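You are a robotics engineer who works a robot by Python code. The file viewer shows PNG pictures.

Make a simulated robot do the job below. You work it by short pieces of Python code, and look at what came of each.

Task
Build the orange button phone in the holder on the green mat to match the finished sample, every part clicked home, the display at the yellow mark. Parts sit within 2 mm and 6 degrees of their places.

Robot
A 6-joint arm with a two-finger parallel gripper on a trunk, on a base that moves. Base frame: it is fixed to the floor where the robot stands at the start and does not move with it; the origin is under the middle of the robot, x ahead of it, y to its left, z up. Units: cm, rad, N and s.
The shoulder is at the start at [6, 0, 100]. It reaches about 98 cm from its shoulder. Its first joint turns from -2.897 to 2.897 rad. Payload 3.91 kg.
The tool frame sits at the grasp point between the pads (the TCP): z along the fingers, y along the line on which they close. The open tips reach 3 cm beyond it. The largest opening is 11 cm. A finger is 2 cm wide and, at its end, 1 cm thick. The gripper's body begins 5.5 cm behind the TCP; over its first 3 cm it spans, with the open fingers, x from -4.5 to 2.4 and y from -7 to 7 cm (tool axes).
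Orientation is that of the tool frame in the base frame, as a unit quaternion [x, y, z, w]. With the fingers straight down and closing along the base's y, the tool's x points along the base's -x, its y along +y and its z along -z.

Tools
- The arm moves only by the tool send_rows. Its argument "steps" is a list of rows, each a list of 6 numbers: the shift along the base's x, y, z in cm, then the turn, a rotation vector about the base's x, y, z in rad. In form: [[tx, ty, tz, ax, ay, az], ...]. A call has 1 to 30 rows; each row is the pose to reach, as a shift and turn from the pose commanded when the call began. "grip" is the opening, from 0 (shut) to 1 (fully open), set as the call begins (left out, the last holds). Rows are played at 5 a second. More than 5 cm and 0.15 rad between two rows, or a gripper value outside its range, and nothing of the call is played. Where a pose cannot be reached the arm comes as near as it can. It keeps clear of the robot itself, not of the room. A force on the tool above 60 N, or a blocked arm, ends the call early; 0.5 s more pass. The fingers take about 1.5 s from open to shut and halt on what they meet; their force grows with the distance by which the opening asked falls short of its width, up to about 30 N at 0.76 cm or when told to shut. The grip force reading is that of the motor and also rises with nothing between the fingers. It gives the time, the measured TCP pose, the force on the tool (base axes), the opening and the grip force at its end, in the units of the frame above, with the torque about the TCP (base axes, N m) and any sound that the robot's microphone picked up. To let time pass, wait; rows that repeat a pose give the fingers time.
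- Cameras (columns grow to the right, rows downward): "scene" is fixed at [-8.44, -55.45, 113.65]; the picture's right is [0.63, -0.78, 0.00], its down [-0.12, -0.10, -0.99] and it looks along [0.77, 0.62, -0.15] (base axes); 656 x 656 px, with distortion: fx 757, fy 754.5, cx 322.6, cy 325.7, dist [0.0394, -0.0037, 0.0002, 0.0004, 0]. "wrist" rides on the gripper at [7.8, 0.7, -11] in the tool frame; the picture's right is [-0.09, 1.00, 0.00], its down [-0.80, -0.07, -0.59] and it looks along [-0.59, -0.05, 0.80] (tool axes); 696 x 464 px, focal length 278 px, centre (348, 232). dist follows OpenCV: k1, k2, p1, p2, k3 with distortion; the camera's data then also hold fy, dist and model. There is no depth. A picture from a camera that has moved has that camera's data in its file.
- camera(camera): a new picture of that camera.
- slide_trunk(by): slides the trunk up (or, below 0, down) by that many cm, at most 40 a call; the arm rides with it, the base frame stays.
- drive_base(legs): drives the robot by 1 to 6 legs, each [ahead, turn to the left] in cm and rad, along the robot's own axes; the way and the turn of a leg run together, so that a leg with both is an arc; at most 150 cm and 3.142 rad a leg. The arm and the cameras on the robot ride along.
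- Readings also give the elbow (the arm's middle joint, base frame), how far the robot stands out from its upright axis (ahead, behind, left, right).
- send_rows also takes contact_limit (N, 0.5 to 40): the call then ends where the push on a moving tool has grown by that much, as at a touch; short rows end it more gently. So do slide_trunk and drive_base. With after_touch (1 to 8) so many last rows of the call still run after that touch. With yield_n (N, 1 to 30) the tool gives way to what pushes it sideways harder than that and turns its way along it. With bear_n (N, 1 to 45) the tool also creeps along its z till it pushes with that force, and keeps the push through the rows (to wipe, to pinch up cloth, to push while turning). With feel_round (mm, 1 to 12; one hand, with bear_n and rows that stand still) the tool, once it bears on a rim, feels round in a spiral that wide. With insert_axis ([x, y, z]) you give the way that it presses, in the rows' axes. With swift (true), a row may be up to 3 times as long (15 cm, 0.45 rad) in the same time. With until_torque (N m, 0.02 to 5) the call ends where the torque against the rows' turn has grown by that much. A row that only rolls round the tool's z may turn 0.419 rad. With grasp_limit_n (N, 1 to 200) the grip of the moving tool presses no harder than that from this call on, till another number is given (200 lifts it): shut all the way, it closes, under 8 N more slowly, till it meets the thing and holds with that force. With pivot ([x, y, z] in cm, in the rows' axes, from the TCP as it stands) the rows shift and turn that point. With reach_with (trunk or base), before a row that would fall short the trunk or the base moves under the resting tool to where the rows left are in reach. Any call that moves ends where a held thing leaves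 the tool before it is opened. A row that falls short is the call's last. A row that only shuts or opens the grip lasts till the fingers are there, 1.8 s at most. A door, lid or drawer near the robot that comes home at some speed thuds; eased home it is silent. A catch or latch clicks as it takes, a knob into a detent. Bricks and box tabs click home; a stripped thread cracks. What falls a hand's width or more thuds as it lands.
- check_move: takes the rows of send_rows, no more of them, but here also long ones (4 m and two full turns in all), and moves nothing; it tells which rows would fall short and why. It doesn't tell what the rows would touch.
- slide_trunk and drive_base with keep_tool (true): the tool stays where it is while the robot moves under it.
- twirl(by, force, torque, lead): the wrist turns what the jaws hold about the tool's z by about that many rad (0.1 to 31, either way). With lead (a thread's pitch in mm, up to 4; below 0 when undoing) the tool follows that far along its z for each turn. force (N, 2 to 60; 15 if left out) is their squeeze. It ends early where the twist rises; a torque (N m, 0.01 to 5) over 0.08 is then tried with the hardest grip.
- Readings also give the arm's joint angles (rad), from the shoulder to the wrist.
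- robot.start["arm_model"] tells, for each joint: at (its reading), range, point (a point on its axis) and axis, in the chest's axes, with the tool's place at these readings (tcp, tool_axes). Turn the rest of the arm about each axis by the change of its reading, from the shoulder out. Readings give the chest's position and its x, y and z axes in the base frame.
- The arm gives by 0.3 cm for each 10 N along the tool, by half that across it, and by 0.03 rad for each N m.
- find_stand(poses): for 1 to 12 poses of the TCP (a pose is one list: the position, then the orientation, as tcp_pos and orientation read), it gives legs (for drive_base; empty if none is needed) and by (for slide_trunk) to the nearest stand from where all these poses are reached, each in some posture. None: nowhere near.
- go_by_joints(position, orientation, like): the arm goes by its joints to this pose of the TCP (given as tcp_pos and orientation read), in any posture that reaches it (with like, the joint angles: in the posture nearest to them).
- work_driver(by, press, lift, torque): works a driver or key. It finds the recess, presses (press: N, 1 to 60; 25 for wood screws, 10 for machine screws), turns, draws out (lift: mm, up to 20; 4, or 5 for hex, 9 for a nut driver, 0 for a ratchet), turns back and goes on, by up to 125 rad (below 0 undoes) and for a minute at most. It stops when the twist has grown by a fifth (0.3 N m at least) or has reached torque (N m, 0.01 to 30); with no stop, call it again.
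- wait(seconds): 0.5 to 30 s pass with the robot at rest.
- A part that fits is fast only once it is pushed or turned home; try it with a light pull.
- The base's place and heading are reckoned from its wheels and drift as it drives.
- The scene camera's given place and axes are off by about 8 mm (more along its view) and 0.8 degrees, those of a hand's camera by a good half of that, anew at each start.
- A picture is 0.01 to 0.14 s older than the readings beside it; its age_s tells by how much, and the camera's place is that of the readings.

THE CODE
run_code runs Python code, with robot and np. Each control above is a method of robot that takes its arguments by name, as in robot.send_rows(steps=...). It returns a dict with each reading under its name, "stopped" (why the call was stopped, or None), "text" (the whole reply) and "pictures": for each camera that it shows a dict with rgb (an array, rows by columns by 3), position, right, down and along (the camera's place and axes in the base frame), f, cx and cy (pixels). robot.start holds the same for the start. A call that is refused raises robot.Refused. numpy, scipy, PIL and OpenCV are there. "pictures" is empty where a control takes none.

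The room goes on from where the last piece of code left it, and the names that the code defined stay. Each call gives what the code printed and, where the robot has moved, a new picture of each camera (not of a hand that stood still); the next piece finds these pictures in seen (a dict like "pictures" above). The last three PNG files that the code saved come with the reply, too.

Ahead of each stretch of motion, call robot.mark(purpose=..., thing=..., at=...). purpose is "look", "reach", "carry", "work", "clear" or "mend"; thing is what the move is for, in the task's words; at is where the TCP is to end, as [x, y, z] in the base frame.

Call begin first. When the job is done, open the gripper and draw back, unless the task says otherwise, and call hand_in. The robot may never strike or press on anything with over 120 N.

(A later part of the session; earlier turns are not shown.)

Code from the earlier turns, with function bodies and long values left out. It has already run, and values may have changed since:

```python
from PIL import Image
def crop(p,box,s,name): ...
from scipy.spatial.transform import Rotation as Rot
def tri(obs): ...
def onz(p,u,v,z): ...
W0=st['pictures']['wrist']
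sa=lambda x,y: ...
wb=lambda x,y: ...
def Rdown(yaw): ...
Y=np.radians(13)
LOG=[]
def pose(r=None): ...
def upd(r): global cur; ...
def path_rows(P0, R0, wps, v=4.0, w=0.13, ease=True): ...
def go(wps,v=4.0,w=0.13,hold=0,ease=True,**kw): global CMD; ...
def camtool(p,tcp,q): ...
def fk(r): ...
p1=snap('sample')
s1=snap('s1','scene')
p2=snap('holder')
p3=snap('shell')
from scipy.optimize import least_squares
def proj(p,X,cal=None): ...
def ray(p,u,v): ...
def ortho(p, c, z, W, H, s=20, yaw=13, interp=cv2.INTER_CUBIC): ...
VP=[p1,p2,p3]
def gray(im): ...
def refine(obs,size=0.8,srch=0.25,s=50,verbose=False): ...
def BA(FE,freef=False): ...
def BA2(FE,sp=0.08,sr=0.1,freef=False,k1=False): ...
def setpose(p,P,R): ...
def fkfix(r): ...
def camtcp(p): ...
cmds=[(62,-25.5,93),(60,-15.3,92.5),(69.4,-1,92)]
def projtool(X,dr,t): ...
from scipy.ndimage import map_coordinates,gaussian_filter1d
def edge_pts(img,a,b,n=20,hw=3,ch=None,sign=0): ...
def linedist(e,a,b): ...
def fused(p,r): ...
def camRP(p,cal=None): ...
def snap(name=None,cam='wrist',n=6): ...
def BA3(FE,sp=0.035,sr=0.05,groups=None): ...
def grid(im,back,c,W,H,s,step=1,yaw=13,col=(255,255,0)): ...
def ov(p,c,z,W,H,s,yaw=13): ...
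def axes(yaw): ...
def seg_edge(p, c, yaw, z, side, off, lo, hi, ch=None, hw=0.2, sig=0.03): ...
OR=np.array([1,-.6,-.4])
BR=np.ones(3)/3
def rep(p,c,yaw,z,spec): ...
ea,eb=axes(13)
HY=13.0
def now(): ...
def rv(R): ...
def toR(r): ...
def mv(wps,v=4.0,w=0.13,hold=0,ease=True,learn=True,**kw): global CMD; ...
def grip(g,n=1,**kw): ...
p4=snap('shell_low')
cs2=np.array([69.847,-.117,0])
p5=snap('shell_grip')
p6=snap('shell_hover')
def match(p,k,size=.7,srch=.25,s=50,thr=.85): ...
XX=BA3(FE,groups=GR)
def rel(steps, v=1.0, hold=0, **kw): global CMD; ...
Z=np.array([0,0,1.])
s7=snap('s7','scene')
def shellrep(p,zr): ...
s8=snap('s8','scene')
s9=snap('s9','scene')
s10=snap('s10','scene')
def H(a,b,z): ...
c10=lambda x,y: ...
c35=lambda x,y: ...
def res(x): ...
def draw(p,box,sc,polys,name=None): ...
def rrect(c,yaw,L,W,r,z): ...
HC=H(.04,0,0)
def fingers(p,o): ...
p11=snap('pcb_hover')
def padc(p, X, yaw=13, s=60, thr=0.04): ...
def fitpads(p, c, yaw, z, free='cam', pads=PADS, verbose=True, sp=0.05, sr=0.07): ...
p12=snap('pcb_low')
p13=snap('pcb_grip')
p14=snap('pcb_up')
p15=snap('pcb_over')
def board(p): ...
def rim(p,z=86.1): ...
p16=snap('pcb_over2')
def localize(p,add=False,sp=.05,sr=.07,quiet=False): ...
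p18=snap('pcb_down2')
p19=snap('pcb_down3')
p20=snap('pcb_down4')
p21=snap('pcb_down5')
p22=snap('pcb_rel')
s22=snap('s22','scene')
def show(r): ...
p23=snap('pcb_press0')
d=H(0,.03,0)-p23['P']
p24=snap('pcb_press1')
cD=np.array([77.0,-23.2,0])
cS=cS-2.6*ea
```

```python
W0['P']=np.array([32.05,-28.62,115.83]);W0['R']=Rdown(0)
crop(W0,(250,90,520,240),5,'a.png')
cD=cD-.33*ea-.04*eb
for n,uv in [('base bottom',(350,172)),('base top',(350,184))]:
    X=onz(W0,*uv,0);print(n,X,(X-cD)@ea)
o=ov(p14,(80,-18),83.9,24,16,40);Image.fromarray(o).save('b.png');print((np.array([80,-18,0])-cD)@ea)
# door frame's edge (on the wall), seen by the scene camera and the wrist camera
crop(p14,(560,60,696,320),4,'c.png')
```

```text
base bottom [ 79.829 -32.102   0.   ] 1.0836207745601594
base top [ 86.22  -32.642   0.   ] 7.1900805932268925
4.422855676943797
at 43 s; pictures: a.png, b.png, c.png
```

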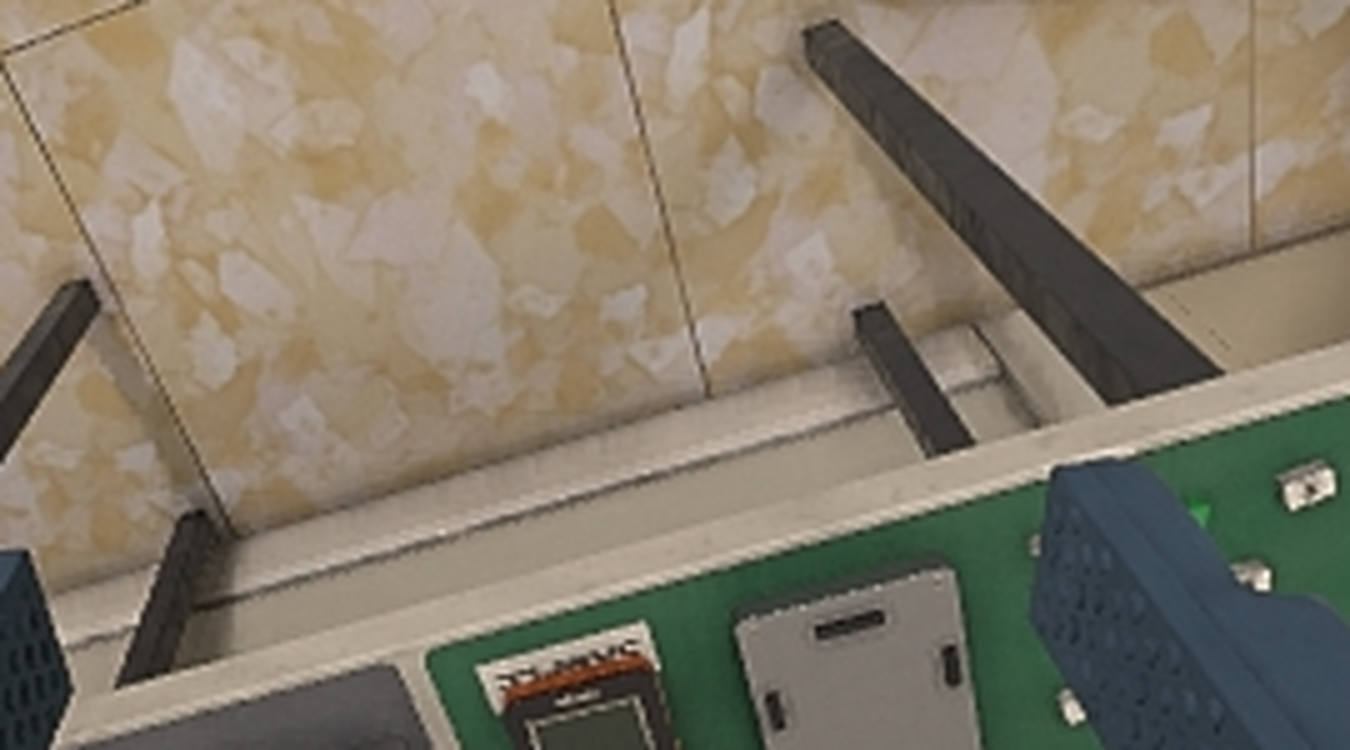

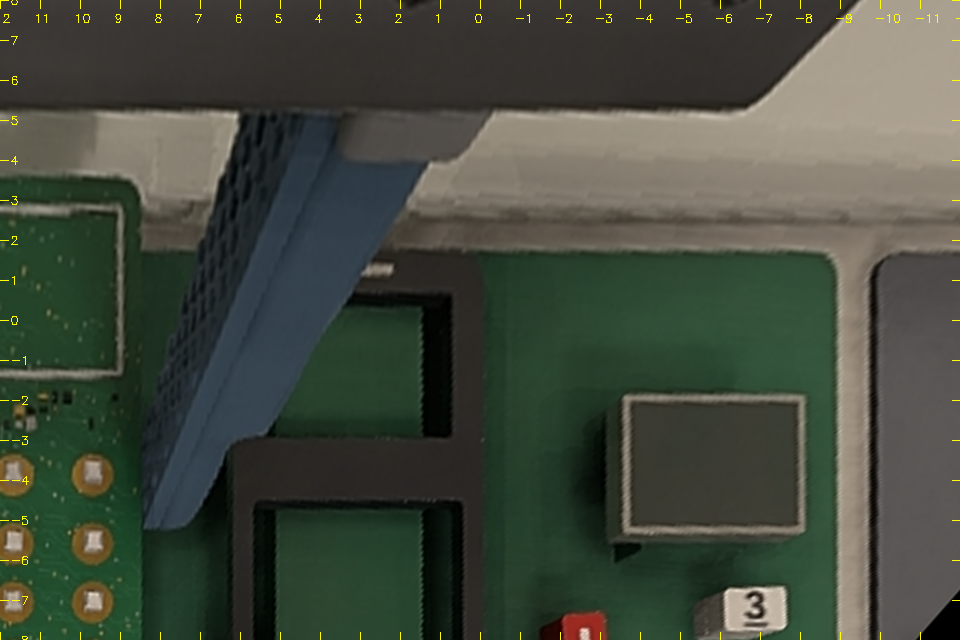

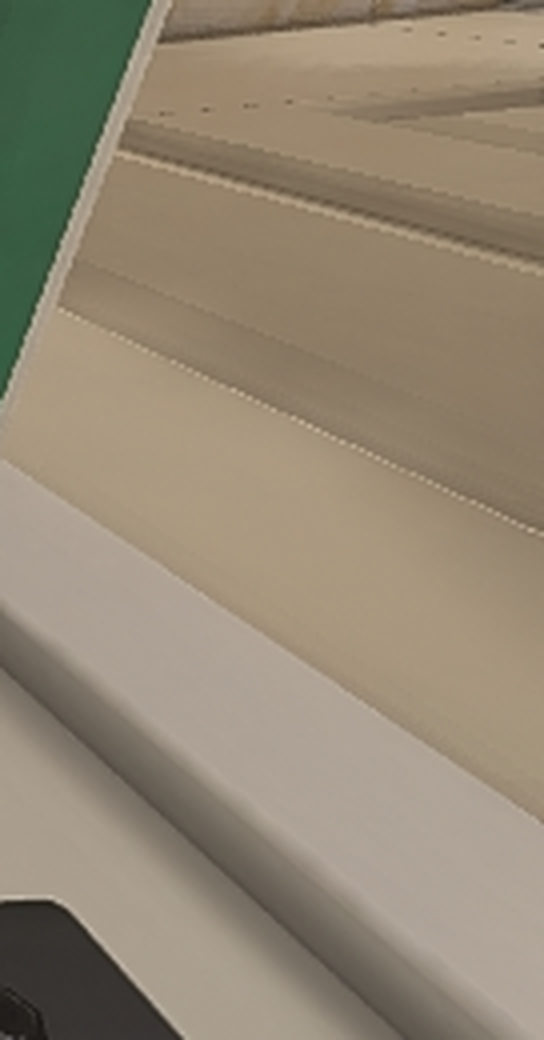

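```python
robot.mark(purpose='reach',thing='display',at=[cD[0],cD[1],88.1])
BIAS=[np.array([-0.1,0.05,-0.0]),np.radians([-0.05,0.0,0.0])];CMD=None
r=mv([(H(0.2,0,90.6),13),(cD-.8*ea+.4*eb+90.6*Z,13),(cD+89.3*Z,13)],v=2.8,grip=0.49,grasp_limit_n=20)
p25=snap('disp_hover');localize(p25,True)
def rectfit(p,c,yaw,z,L,W,ch=-BR,hw=.25,sides='FNLR',fr=.8,sig=.03):
    out={}
    for s_ in sides:
        off,half=(L/2,W/2) if s_ in 'FN' else (W/2,L/2)
        out[s_]=[seg_edge(p,c,yaw,z,s_,off,lo*half*fr,hi*half*fr,ch,hw,sig) for lo,hi in((-1,0),(0,1))]
    A,B=axes(yaw);m={k:np.mean(v) for k,v in out.items()}
    da=(m['F']-m['N'])/2;db=(m['L']-m['R'])/2
    sl=[(out['L'][1]-out['L'][0])/(L/2*fr),-(out['R'][1]-out['R'][0])/(L/2*fr),-(out['F'][1]-out['F'][0])/(W/2*fr),(out['N'][1]-out['N'][0])/(W/2*fr)]
    w=np.array([L,L,W,W])**2
    return np.array([c[0],c[1],0])+da*A+db*B,yaw+np.degrees(np.dot(sl,w)/w.sum()),m['F']+m['N'],m['L']+m['R']
for q in (p3,p11,p14,p25):
    for z in (85.15,85.2): print(q['name'],z,rectfit(q,cD,13,z,2.85,3.85,BR,.15))
Image.fromarray(ov(p25,cD,85.2,8,8,100)).save('a.png')
```

```text
t 45.2 F [0.3, -0.5, 0.0] M [0.01, 0.02, -0.01] open 5.34 gf 0.1 []
   at [ 76.615 -23.18   89.292] [-0.094  0.312 13.007] err [-0.072  0.134 -0.008] [-0.128  0.299  0.007]
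loc n 2 rms px 0.05 -> [ 76.682 -23.133  89.283] [-0.091  0.279 13.024]
shell 85.15 (array([ 76.752, -23.359,   0.   ]), np.float64(13.164652014018037), np.float64(2.8850000000000007), np.float64(3.8875000000000006))
shell 85.2 (array([ 76.706, -23.297,   0.   ]), np.float64(13.104565734020932), np.float64(2.8775000000000004), np.float64(3.8775000000000004))
pcb_hover 85.15 (array([ 76.732, -23.356,   0.   ]), np.float64(13.193524642068594), np.float64(2.8875), np.float64(3.8925000000000005))
pcb_hover 85.2 (array([ 76.685, -23.306,   0.   ]), np.float64(13.149045188044763), np.float64(2.8775000000000004), np.float64(3.8800000000000003))
pcb_up 85.15 (array([ 76.749, -23.371,   0.   ]), np.float64(13.120172559994208), np.float64(2.8950000000000005), np.float64(3.8900000000000006))
pcb_up 85.2 (array([ 76.707, -23.327,   0.   ]), np.float64(13.060086279997103), np.float64(2.8825000000000003), np.float64(3.8750000000000004))
disp_hover 85.15 (array([ 76.749, -23.376,   0.   ]), np.float64(13.326963004140083), np.float64(2.8875), np.float64(3.8950000000000005))
disp_hover 85.2 (array([ 76.721, -23.38 ,   0.   ]), np.float64(13.387049284137186), np.float64(2.875000000000001), np.float64(3.8800000000000003))
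at 45 s; pictures: scene, wrist, a.png
```

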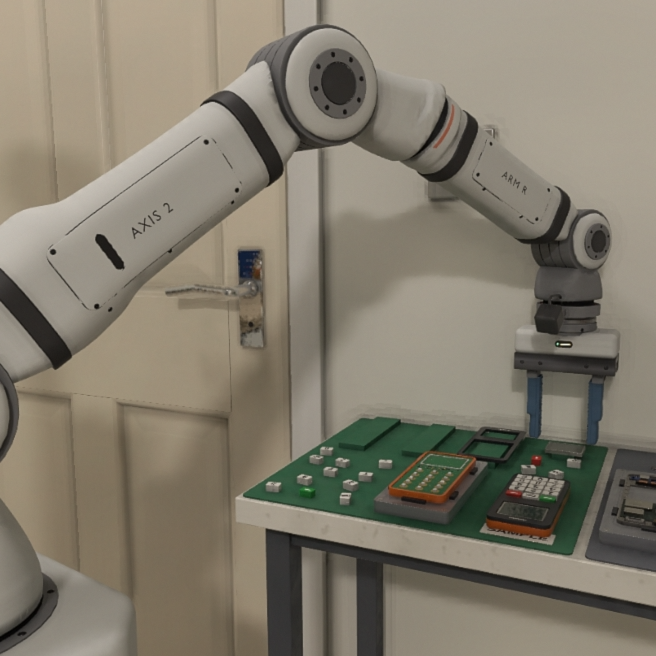

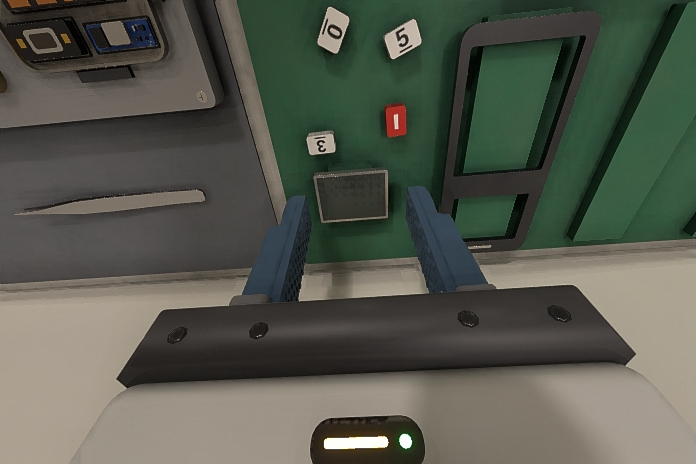

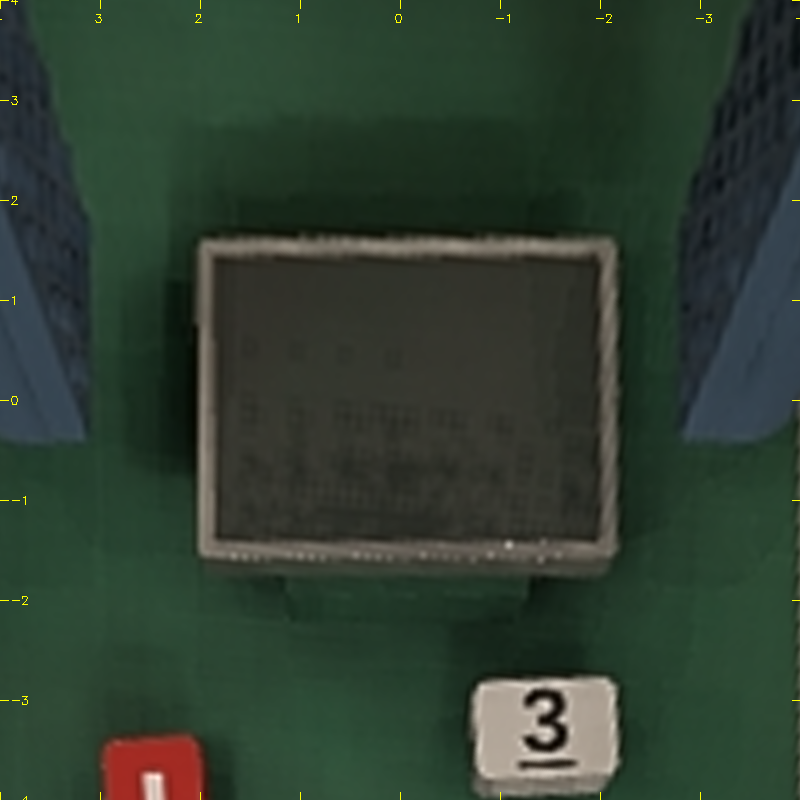

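```python
cD=np.array([76.75,-23.372,0])
d=cD+88.10*Z-p25['P'];print(d)
r=rel([(d*[1,1,.4],(0,-.25,.1)),(d,(0,-.25,.1))],v=.5,contact_limit=5)
p26=snap('disp_low');localize(p26)
def dispfit(p,c,yaw,z):
    for it in range(3):
        c,yaw,L,W=rectfit(p,c,yaw,z,2.89,3.895,BR,.12 if it else .15);h=camRP(p)[1][2]-z;sc=(W/3.895*2+L/2.89)/3;z2=z+h*(1-1/sc)
        C=camRP(p)[1];c=(C+(c-C)/sc)*[1,1,0];z=z2
    X=c+z*Z;print('display',X,round(yaw,2),round(L,3),round(W,3),'in hand',p['R'].inv().apply(X-p['P']),'rel holder',round((X-HC)@ea,3),round((X-HC)@eb,3));return X,yaw
dispfit(p26,cD,13.15,85.14)
```

```text
[ 0.068 -0.239 -1.183]
t 46.4 F [0.0, -0.4, 0.6] M [-0.01, 0.02, 0.03] open 5.34 gf 0.1 []
   at [ 76.736 -23.451  88.144] [-0.128  0.205 13.01 ]
loc n 2 rms px 0.03 -> [ 76.758 -23.505  88.081] [-0.135  0.193 13.032]
display [ 76.757 -23.372  85.141] 13.19 2.883 3.9 in hand [-0.04   0.136  2.939] rel holder 17.238 -10.703
at 46 s; pictures: scene, wrist
```

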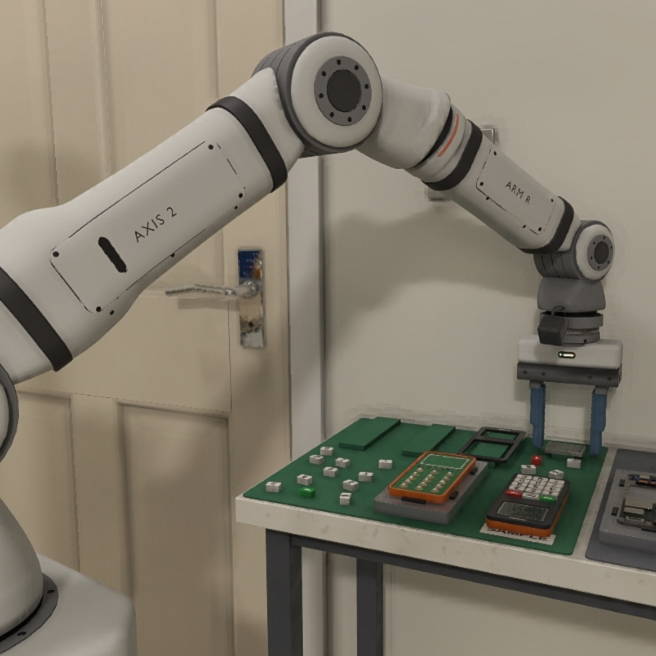

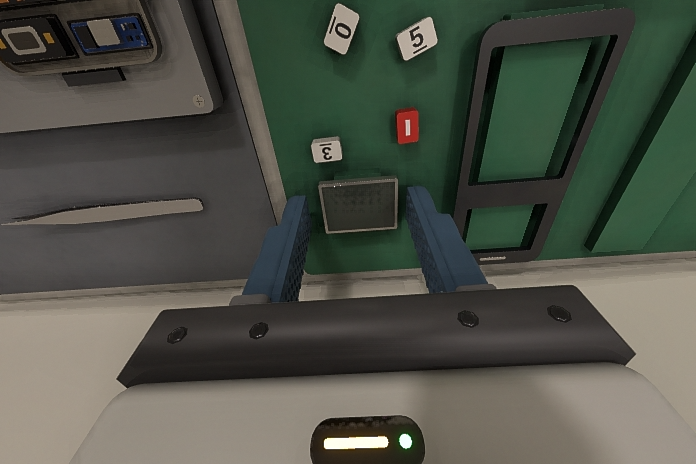

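```python
r=grip(0.28,1)
robot.mark(purpose='carry',thing='display',at=list(H(3.72,0,89.3)))
T=H(3.70+.047-.04,-.013,89.65)
BIAS=[np.array([-0.06,0.02,-0.02]),np.radians([-0.05,0.1,0.0])]
P,R=now()
r=mv([(P+[-.2,0,2.5],13.1),(T+[.8,-.3,.8],13),(T,13)],v=2.5)
p27=snap('disp_over');localize(p27)
xb=fitpads(p27,H(0.04,0,0),13,85.88,'board')
X,yw=dispfit(p27,p27['P'],13,p27['P'][2]-2.94)
Image.fromarray(np.hstack([ov(p27,H(3.7,0,0),85.88,8,8,90),ov(p22,H(3.7,0,0),86.13,8,8,90)])).save('a.png')
```

```text
t 47.4 F [-0.3, 0.0, 0.6] M [0.01, -0.03, -0.01] open 4.11 gf 16.7 ['mean force: [-0.03, -0.22, 0.02]']
t 49.8 F [-0.4, -0.4, -0.9] M [-0.01, -0.01, 0.01] open 4.11 gf 17.0 []
   at [ 60.989 -15.964  89.658] [-0.151  0.282 13.072] err [-0.179  0.036  0.008] [-0.181  0.263  0.072]
loc n 18 rms px 0.08 -> [ 61.013 -15.969  89.698] [-0.17   0.205 13.043]
pads 12 rms 0.03 board [ 57.59  -16.802  86.012] roll,pitch,yaw [ 0.035 -0.403 12.889] rel holder 0.04 0.01
display [ 61.076 -15.964  86.793] 13.36 2.885 3.895 in hand [-0.073 -0.002  2.906] rel holder 3.625 0.042
at 50 s; pictures: scene, wrist, a.png
```

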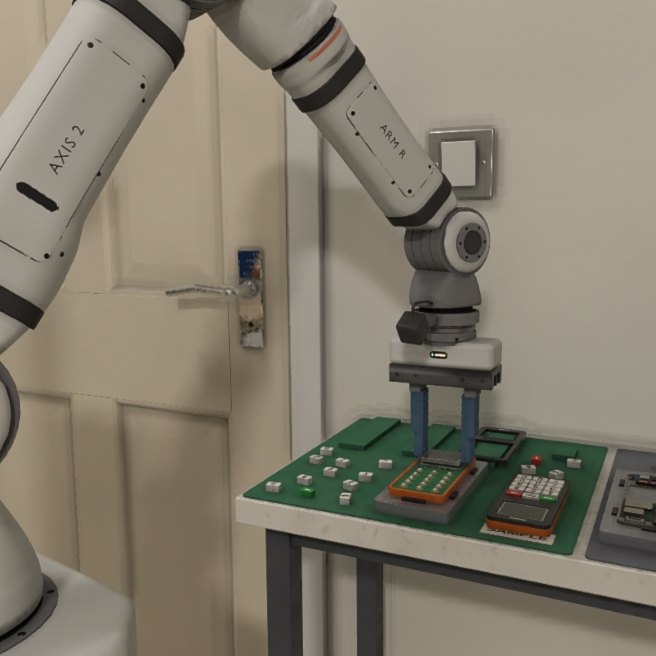

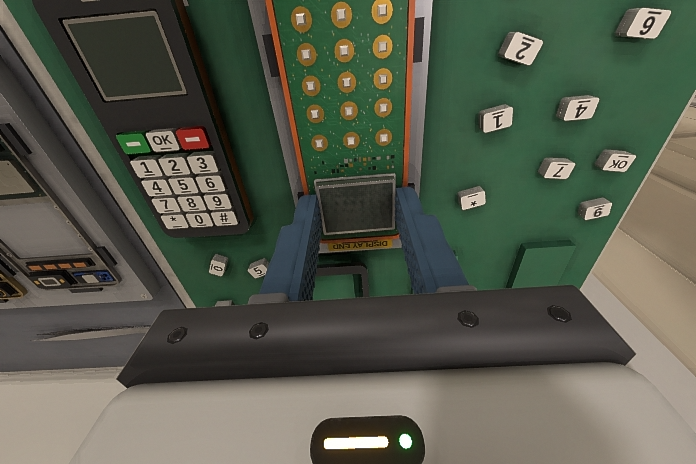

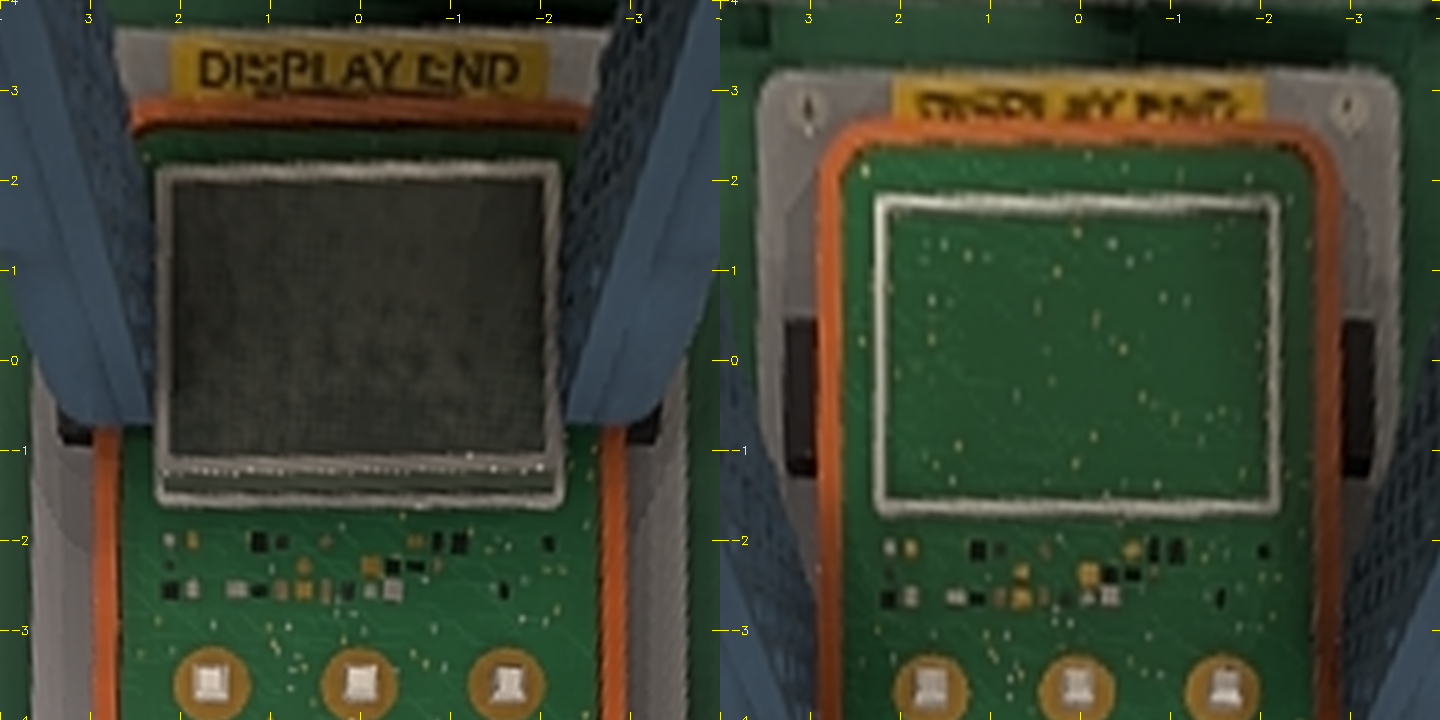

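```python
for q in (p22,p23,p24,p27):
    print(q['name']);fitpads(q,H(0.03,0,0),13,86.0,'board')
    o=rep(q,HC,HY,86.1,[('L',2.9,[(-4.0,-2.7)],-OR,.2),('R',2.9,[(-4.0,-2.7)],-OR,.2),('F',6.45,[(-0.5,.5)],-OR,.25)])
    o=rep(q,HC,HY,85.27,[('L',3.8,[(-2.5,-1.5)],-BR,.2),('R',3.8,[(-2.5,-1.5)],-BR,.2)])
s27=snap('s27','scene')
A=[np.array(Image.fromarray(q['rgb']).crop((380,470,470,530)).resize((720,480),Image.LANCZOS)) for q in (s10,s22,s27)]
Image.fromarray(np.vstack(A)).save('a.png')
```

```text
pcb_rel
pads 15 rms 0.02 board [ 57.547 -16.787  86.13 ] roll,pitch,yaw [-0.024 -0.235 12.999] rel holder 0.001 0.034
L 2.9 [2.92]
R 2.9 [2.905]
F 6.45 [6.43]
L 3.8 [3.79]
R 3.8 [3.795]
pcb_press0
pads 13 rms 0.03 board [ 57.546 -16.786  86.128] roll,pitch,yaw [-0.    -0.284 13.013] rel holder 0.001 0.036
L 2.9 [2.92]
R 2.9 [2.905]
F 6.45 [6.425]
L 3.8 [3.79]
R 3.8 [3.795]
pcb_press1
pads 12 rms 0.02 board [ 57.603 -16.821  85.885] roll,pitch,yaw [ 0.048 -0.334 13.07 ] rel holder 0.049 -0.011
L 2.9 [2.87]
R 2.9 [2.895]
F 6.45 [6.315]
L 3.8 [3.795]
R 3.8 [3.795]
disp_over
pads 12 rms 0.03 board [ 57.59  -16.802  86.011] roll,pitch,yaw [-0.02  -0.422 12.883] rel holder 0.041 0.01
L 2.9 [2.93]
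R 2.9 [2.895]
F 6.45 [6.44]
L 3.8 [3.79]
R 3.8 [3.8]
at 50 s; pictures: a.png
```

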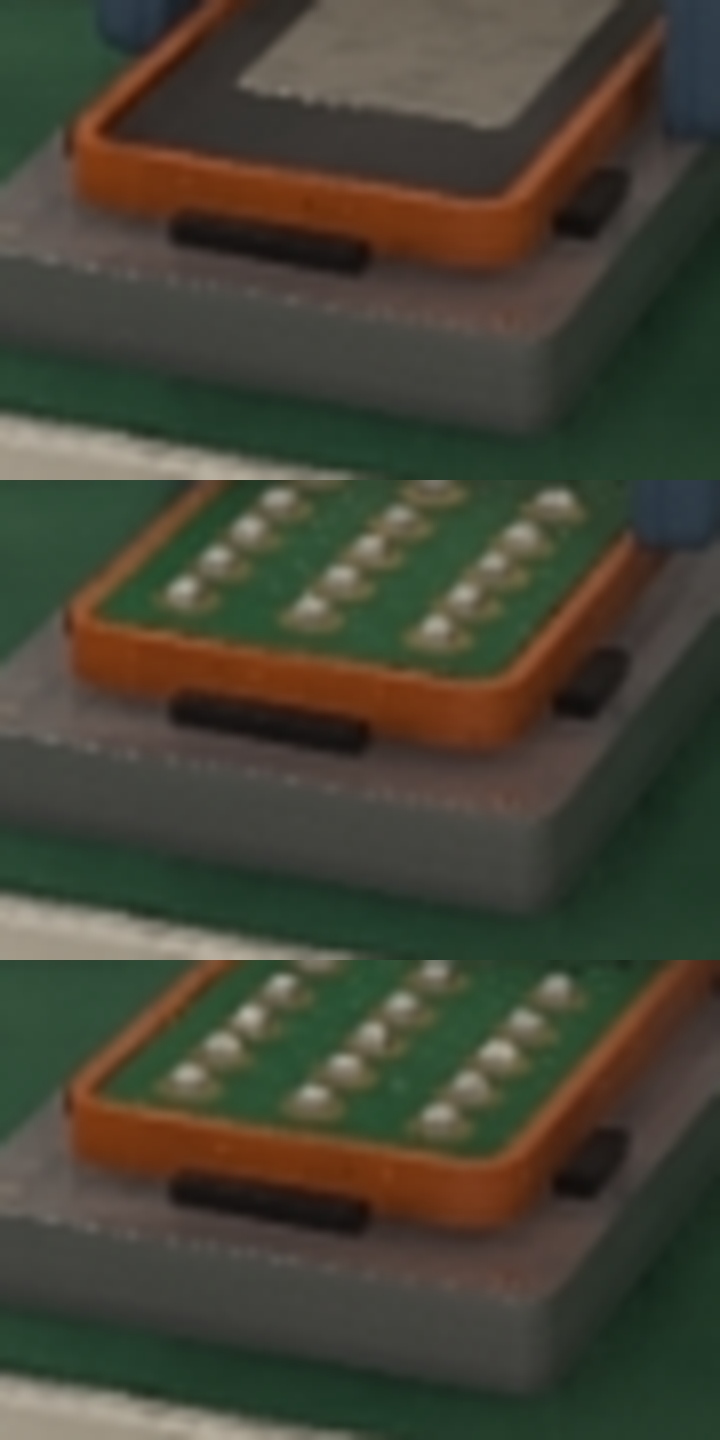

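```python
def vprof(p,base,t,lo,hi,zs):
    ts=np.linspace(lo,hi,30);X=base*[1,1,0]+zs[:,None,None]*Z+ts[None,:,None]*t;uv=proj(p,X)
    return np.stack([map_coordinates(p['rgb'][...,j].astype(float),[uv[...,1],uv[...,0]],order=3) for j in range(3)],-1).mean(1)
def zedge(p,base,t,lo,hi,z0,ch,hw=.25):
    zs=np.arange(z0-hw,z0+hw,.005);pr=vprof(p,base,t,lo,hi,zs)@np.array(ch,float);g=gaussian_filter1d(pr,8,order=1,mode='nearest');return round(zs[g.argmax()],3)
RB=np.array([1,0,-1.])
for q,an in ((s7,-6.41),(s8,-6.43),(s9,-6.38),(s10,-6.38),(s22,-6.41),(s27,-6.38)):
    print(q['name'],'bottom',[zedge(q,H(an,0,0),eb,lo,hi,85.35,RB) for lo,hi in((-2.2,-1.5),(1.6,2.2))],'rim inner',zedge(q,H(an+.28,0,0),eb,-2,2,86.1,-RB),'holder edge',zedge(q,H(-7.9,0,0),eb,-3,3,85.27,BR),'stop bottom',zedge(q,H(-6.92,0,0),eb,-1,1,85.27,-BR))
# on its riser
print('riser: bottom',zedge(s1,cs2-6.4*ea,eb,-2,2,84.7,RB),'rim inner',zedge(s1,cs2-6.12*ea,eb,-2,2,85.5,-RB))
print('sample: bottom',zedge(s1,cS-6.4*ea,eb,-2,2,83.95,RB),'top',zedge(s1,cS-6.4*ea,eb,-2,2,84.75,-RB))
```

```text
s7 bottom [np.float64(85.445), np.float64(85.455)] rim inner 86.195 holder edge 85.175 stop bottom 85.26
s8 bottom [np.float64(85.325), np.float64(85.355)] rim inner 86.075 holder edge 85.17 stop bottom 85.26
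s9 bottom [np.float64(85.39), np.float64(85.385)] rim inner 86.125 holder edge 85.17 stop bottom 85.26
s10 bottom [np.float64(85.395), np.float64(85.395)] rim inner 86.135 holder edge 85.17 stop bottom 85.26
s22 bottom [np.float64(85.385), np.float64(85.4)] rim inner 86.12 holder edge 85.17 stop bottom 85.26
s27 bottom [np.float64(85.395), np.float64(85.395)] rim inner 86.11 holder edge 85.165 stop bottom 85.26
riser: bottom 84.73 rim inner 85.5
sample: bottom 84.075 top 84.82
at 50 s; pictures: none, as the robot has not moved
```

```python
d=.11*ea-.04*eb-.08*Z
r=rel([(d,(.1,-.2,-.2))],v=.1,hold=1)
p28=snap('disp_over2');localize(p28)
xb=fitpads(p28,H(0.04,0,0),12.9,86.01,'board')
X,yw=dispfit(p28,p28['P'],13,p28['P'][2]-2.92)
```

```text
t 50.7 F [-0.5, 0.1, -0.3] M [-0.04, -0.02, 0.0] open 4.11 gf 16.7 []
   at [ 61.129 -15.867  89.54 ] [ 0.052 -0.155 12.495]
loc n 18 rms px 0.06 -> [ 61.164 -15.88   89.55 ] [ 0.062 -0.167 12.522]
pads 12 rms 0.03 board [ 57.594 -16.783  86.009] roll,pitch,yaw [-0.059 -0.265 13.066] rel holder 0.048 0.028
display [ 61.238 -15.865  86.656] 12.68 2.898 3.89 in hand [-0.067 -0.004  2.893] rel holder 3.806 0.103
at 51 s; pictures: scene, wrist
```

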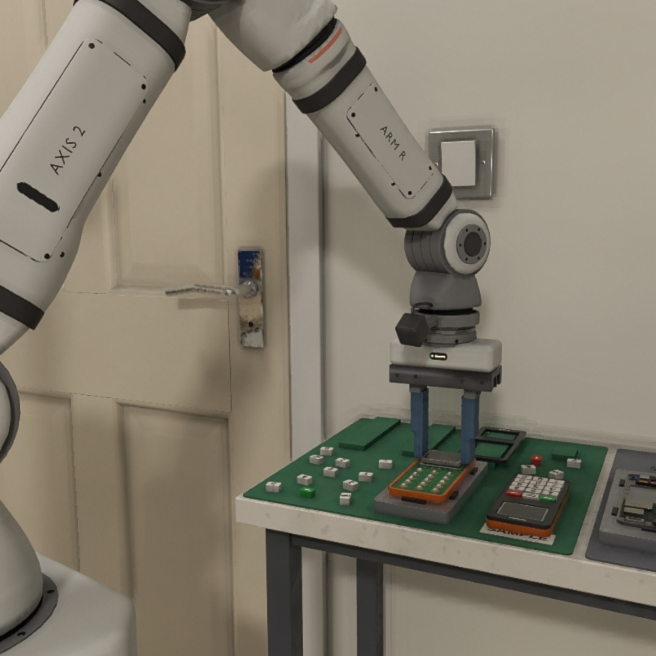

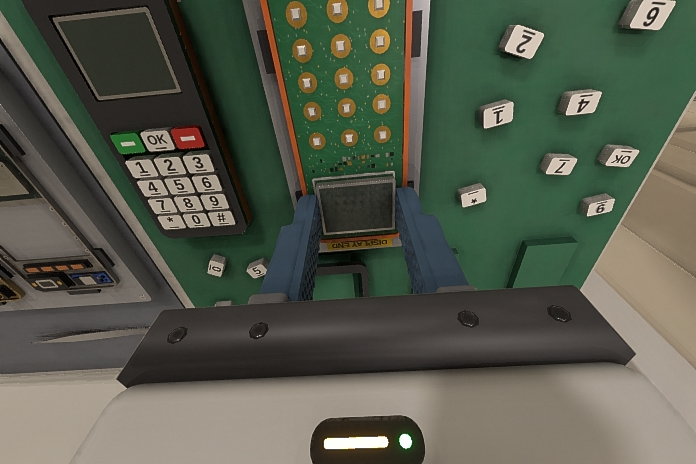

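```python
JI=[0,1,3,4,5,6]
def fkq(q):
    return fkfix({'joint angles':q,'chest position':[0,0,99.97]})
def ik(P,R,q0):
    def res(x):
        q=np.zeros(7);q[JI]=x;p,r=fkq(q);return np.r_[p-P,20*(r*R.inv()).as_rotvec()]
    s=least_squares(res,np.array(q0)[JI],xtol=1e-12);q=np.zeros(7);q[JI]=s.x;return q
def logof(p):
    return [l for l in LOG if np.allclose(l['tcp_pos'],p['tcp'])][-1]
for seq in ([p1,p2,p3,p4,p5,p6],[p11,p12,p13,p14,p15,p16],[p18,p19,p20,p21,p22,p23],[p25,p26,p27,p28]):
    prev=None
    for p in seq:
        c=p.get('cmd') or (np.array(cmds[[q is p for q in VP].index(True)],float),Rdown(Y))
        l=logof(p);qm=np.array(l['joint angles']);qc=ik(c[0],c[1],qm);qv=ik(p['P'],p['R'],qm)
        print('%-11s'%p['name'],'dcmd',None if prev is None else ((qc-prev)[JI]*1000).round(1),'err',((qm-qc)[JI]*1000).round(1),'vis',((qv-qc)[JI]*1000).round(1));prev=qc
    print()
```

```text
sample      dcmd None err [-3.  -2.5  7.7 -7.  -6.6 10. ] vis [-2.6 -3.2  7.8 -5.5 -6.6  9.5]
holder      dcmd [-167.9 -113.4  206.5    0.   -93.   167.9] err [-2.1 -3.1  9.3 -9.  -7.6 11.1] vis [-1.1 -2.5  9.7 -7.7 -9.3 11.2]
shell       dcmd [-303.9  149.5 -237.4   -0.    87.9  303.9] err [-4.2 -1.6  6.7 -9.  -3.5  9.1] vis [-5.3 -2.   6.7 -8.6 -3.3  9.7]
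shell_low   dcmd [-12.   68.3   5.8   7.8 -75.7   5. ] err [-1.1 -3.9  4.9  2.2 -0.7  1.1] vis [-0.6 -4.2  6.6  3.1 -2.  -0.1]
shell_grip  dcmd [-1.9  3.1 -0.4 -7.1 -1.   6.7] err [-2.2 -4.   5.3 -3.7 -1.8  6.4] vis [-2.2 -4.   7.  -3.  -2.   4.7]
shell_hover dcmd [ 367.4 -199.1  310.8    2.1 -111.5 -367.8] err [-2.6 -1.8  3.5 -7.8 -1.2  9.2] vis [-3.6 -2.1  3.2 -7.2 -1.6  8.4]

pcb_hover   dcmd None err [-0.2 -0.5  1.3 -0.4  1.4 -0.3] vis [ 0.4 -0.4  1.3 -0.7  1.3 -0.7]
pcb_low     dcmd [ -2.   16.3   9.   -1.1 -25.4   3.3] err [ 1.8 -2.8  5.3  0.7 -1.2 -3.7] vis [ 1.6 -1.8  5.7  1.2 -1.9 -3.9]
pcb_grip    dcmd [-0.4 -0.1 -1.8 -0.   1.9  0.4] err [ 2.2 -2.7  3.1  0.7  2.  -4.1] vis [ 1.5 -3.9  5.2 -0.4  0.1 -5.1]
pcb_up      dcmd [ -0.  -27.6 -12.7  -0.   40.3   0.1] err [ 0.2 -1.1  1.8  0.8  1.7 -2.2] vis [ 1.3 -1.4  1.9  1.   1.4 -3.7]
pcb_over    dcmd [ 234.3 -226.   414.1   -1.6 -189.5 -232.2] err [-0.1  1.9 -0.4  2.3  1.2 -4. ] vis [ 0.8  1.   0.6  1.9  0.7 -4.8]
pcb_over2   dcmd [ 0.5  0.3  2.4  0.  -2.7 -0.5] err [ 1.4  1.5  1.3  2.3  1.9 -5.5] vis [ 2.   0.3  0.4  2.1  3.  -6.3]

pcb_down2   dcmd None err [-0.2 -3.1 -0.8 -1.   7.3 -2.5] vis [ 1.2 -4.1  0.6  0.2  6.7 -3.5]
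pcb_down3   dcmd [-1.8 -0.6  1.1 -0.  -0.5  1.9] err [-1.3 -3.5  1.1 -4.   1.7  2.7] vis [-0.3 -5.7  3.3 -4.3  1.2  2.1]
pcb_down4   dcmd [ 1.3 -3.1 -2.8 -0.   5.9 -1.3] err [-0.7 -2.4  3.9 -3.  -0.2  2. ] vis [-0.3 -2.4  4.8 -2.6 -0.4  0.7]
pcb_down5   dcmd [ 1.   0.1 -1.2  0.   1.1 -1. ] err [-1.6 -2.5  3.1 -3.   1.7  2. ] vis [-0.8 -2.9  3.7 -2.3  0.9  1.2]
pcb_rel     dcmd [ 0.  0. -0. -0.  0. -0.] err [-1.6 -0.5  3.1 -3.   1.7  2. ] vis [-1.3 -1.7  2.7 -2.9  2.   1.7]
pcb_press0  dcmd [ -0.7 -12.9  -7.3  -0.   20.2   0.8] err [-0.9 -0.6  2.4 -3.9  2.5  2.2] vis [-1.6 -0.4  1.6 -3.3  2.5  2.1]

disp_hover  dcmd None err [-2.8 -4.   8.1 -5.9 -0.9  5.2] vis [-4.1 -2.8  5.9 -5.   0.2  6. ]
disp_low    dcmd [  3.5  15.    5.2   1.8 -24.3  -6.1] err [-3.3 -2.   2.9 -7.7  4.4  8.3] vis [-2.7  0.2  0.7 -6.8  4.8  7.2]
disp_over   dcmd [ -32.7 -395.5  688.6   -0.7 -290.7   34.3] err [-1.6 -2.5  5.3 -9.   2.2  7. ] vis [-1.9 -3.4  4.9 -8.   1.9  6.9]
disp_over2  dcmd [ 0.7  2.4 -1.4  4.  -3.8 -0.1] err [-2.3 -2.9  6.7 -3.  -1.1  9.1] vis [-2.6 -2.8  6.3 -2.8 -1.6  9.5]
at 51 s; pictures: none, as the robot has not moved
```

```python
d=-.04*ea-.05*eb
r=rel([(d,(0,0,.25)),(d-.35*Z,(0,0,.25))],v=.1,contact_limit=3)
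p29=snap('disp_touch');localize(p29)
xb=fitpads(p29,H(0.04,0,0),13,86.01,'board')
X,yw=dispfit(p29,p29['P'],13,p29['P'][2]-2.92)
crop(p29,(290,140,420,260),8,'a.png')
```

```text
t 52.7 F [0.1, -0.1, 1.8] M [0.02, 0.07, 0.03] open 4.11 gf 16.7 ['heard: snap', 'stopped in row 6: the force on the tool changed by as much as was asked']
   at [ 61.128 -15.907  89.342] [ 0.12  -0.049 13.066]
loc n 17 rms px 0.07 -> [ 61.128 -15.973  89.335] [ 0.096 -0.074 13.012]
pads 12 rms 0.04 board [ 57.595 -16.791  86.01 ] roll,pitch,yaw [-0.612 -0.261 13.041] rel holder 0.048 0.02
display [ 61.199 -15.954  86.438] 13.33 2.895 3.892 in hand [-0.069 -0.002  2.897] rel holder 3.748 0.025
at 53 s; pictures: scene, wrist, a.png
```

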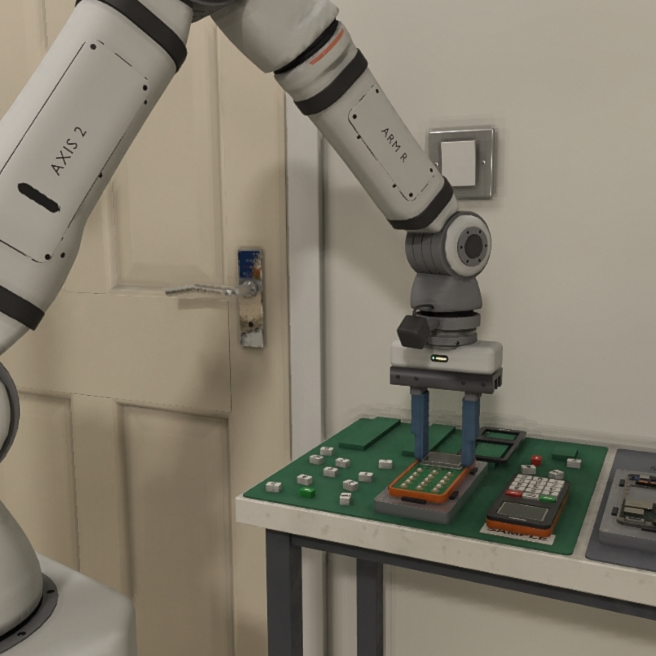

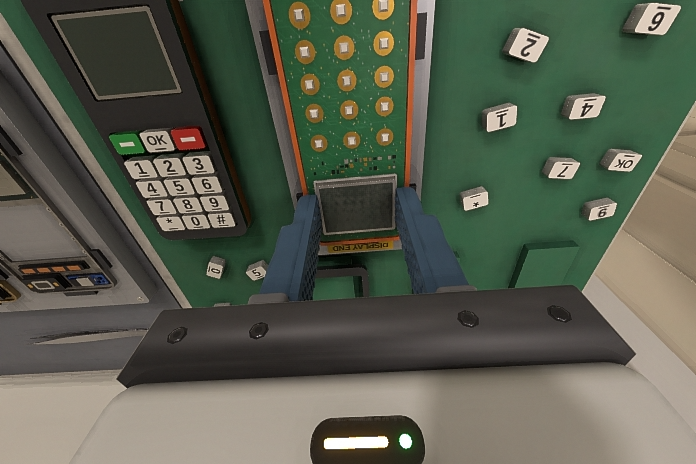

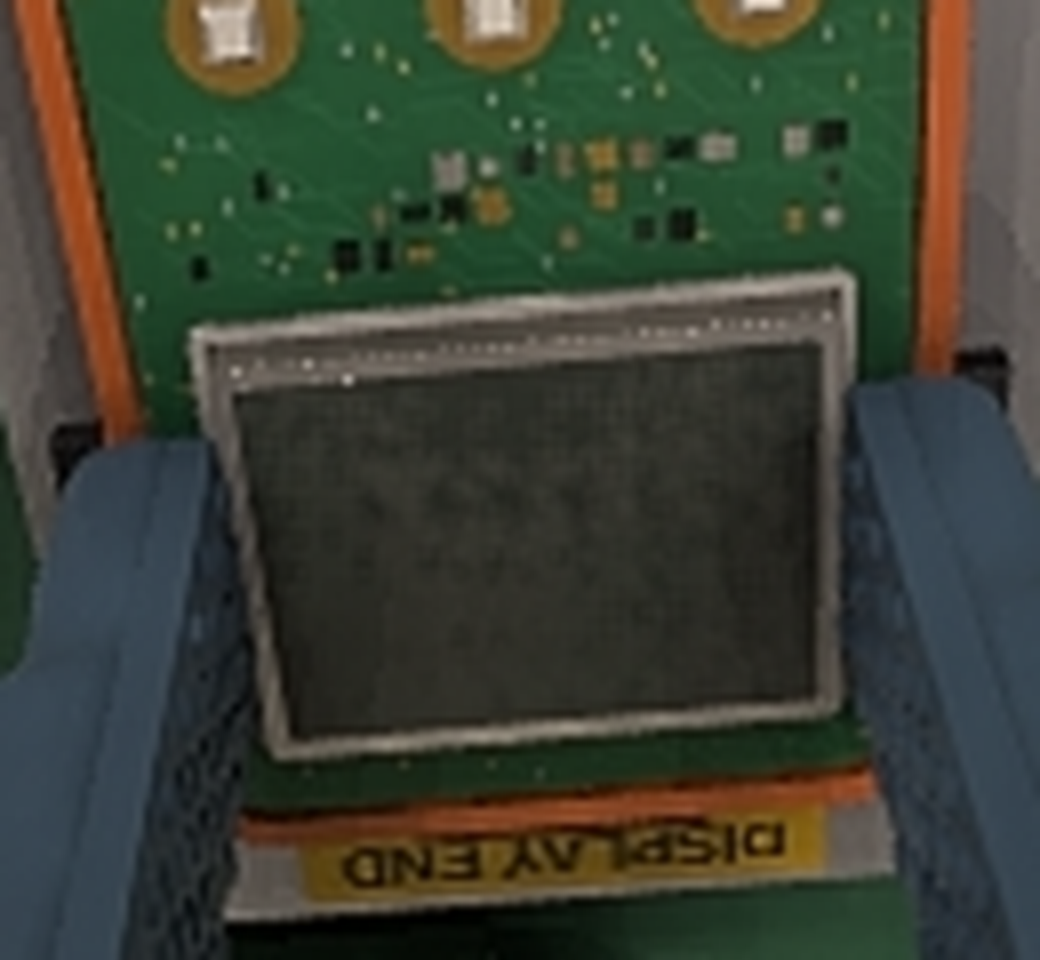

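```python
robot.mark(purpose='clear',thing='display',at=list(H(3.7,0,89.9)))
r=grip(0.46,1)
robot.mark(purpose='work',thing='orange back shell',at=list(H(0.04,0.02,89.15)))
CMD=None
r=mv([(H(3.6,0.02,89.95),13),(H(0.1,0.02,89.9),13),(H(0.04,0.02,89.55),13)],v=1.2)
p30=snap('rim0');localize(p30);xb=fitpads(p30,H(0.04,0,0),13,86.01,'board')
r=rel([(-1.6*Z,)],v=.15,contact_limit=25)
p31=snap('rim1');localize(p31);xb=fitpads(p31,H(0.04,0,0),13,85.95,'board')
s31=snap('s31','scene')
def shellz(q): print('shell bottom',[zedge(q,H(-6.4,0,0),eb,lo,hi,85.35,RB) for lo,hi in((-2.2,-1.5),(1.6,2.2))])
shellz(s31)
```

```text
t 53.5 F [0.2, 0.1, 0.3] M [0.0, -0.06, -0.03] open 5.01 gf 0.0 ['mean force: [0.2, 0.02, 0.36]']
t 55.1 F [-0.2, 0.0, -0.7] M [0.0, -0.01, -0.02] open 5.01 gf 0.1 []
   at [ 57.661 -16.924  89.509] [ 0.097 -0.086 13.023] err [ 0.074 -0.132 -0.041] [ 0.106 -0.074  0.023]
loc n 16 rms px 0.1 -> [ 57.63  -16.964  89.517] [ 0.105 -0.1   13.031]
pads 15 rms 0.04 board [ 57.594 -16.792  86.013] roll,pitch,yaw [-0.012 -0.293 13.089] rel holder 0.047 0.019
t 58.1 F [2.4, 0.4, 3.5] M [0.03, -0.05, 0.0] open 5.01 gf 0.5 ['heard: snap', 'stopped in row 13: the force on the tool changed by as much as was asked']
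   at [ 57.756 -16.91   89.21 ] [ 0.006 -0.227 12.982]
loc n 16 rms px 0.07 -> [ 57.706 -16.94   89.178] [ 0.045 -0.188 13.032]
pads 15 rms 0.03 board [ 57.576 -16.818  85.892] roll,pitch,yaw [ 0.132 -0.363 13.057] rel holder 0.023 -0.002
shell bottom [np.float64(85.275), np.float64(85.285)]
at 58 s; pictures: scene, wrist
```

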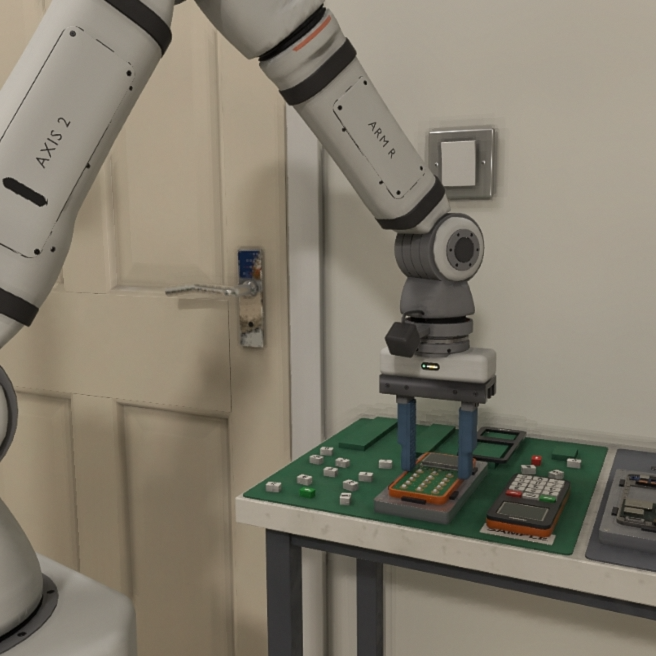

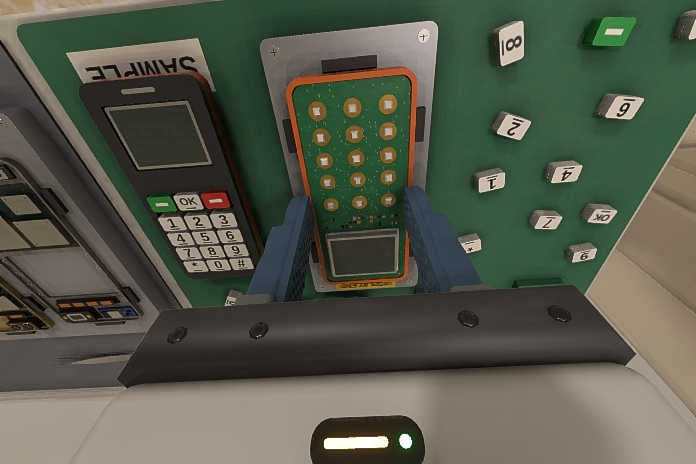

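```python
cK=np.array([54.0,-4.5,0])
i1,bk1=ortho(p31,cK,84.72,16,19,50);i2,_=ortho(p29,cK,84.72,16,19,50)
Image.fromarray(np.hstack([grid(i1,bk1,cK,16,19,50),grid(i2,bk1,cK,16,19,50)])).save('a.png')
cK2=np.array([71.5,-23.5,0]);i3,bk2=ortho(p26,cK2,84.72,9,9,90);Image.fromarray(grid(i3,bk2,cK2,9,9,90)).save('b.png')
crop(s31,(245,435,400,515),9,'c.png')
```

```text
at 58 s; pictures: a.png, b.png, c.png
```

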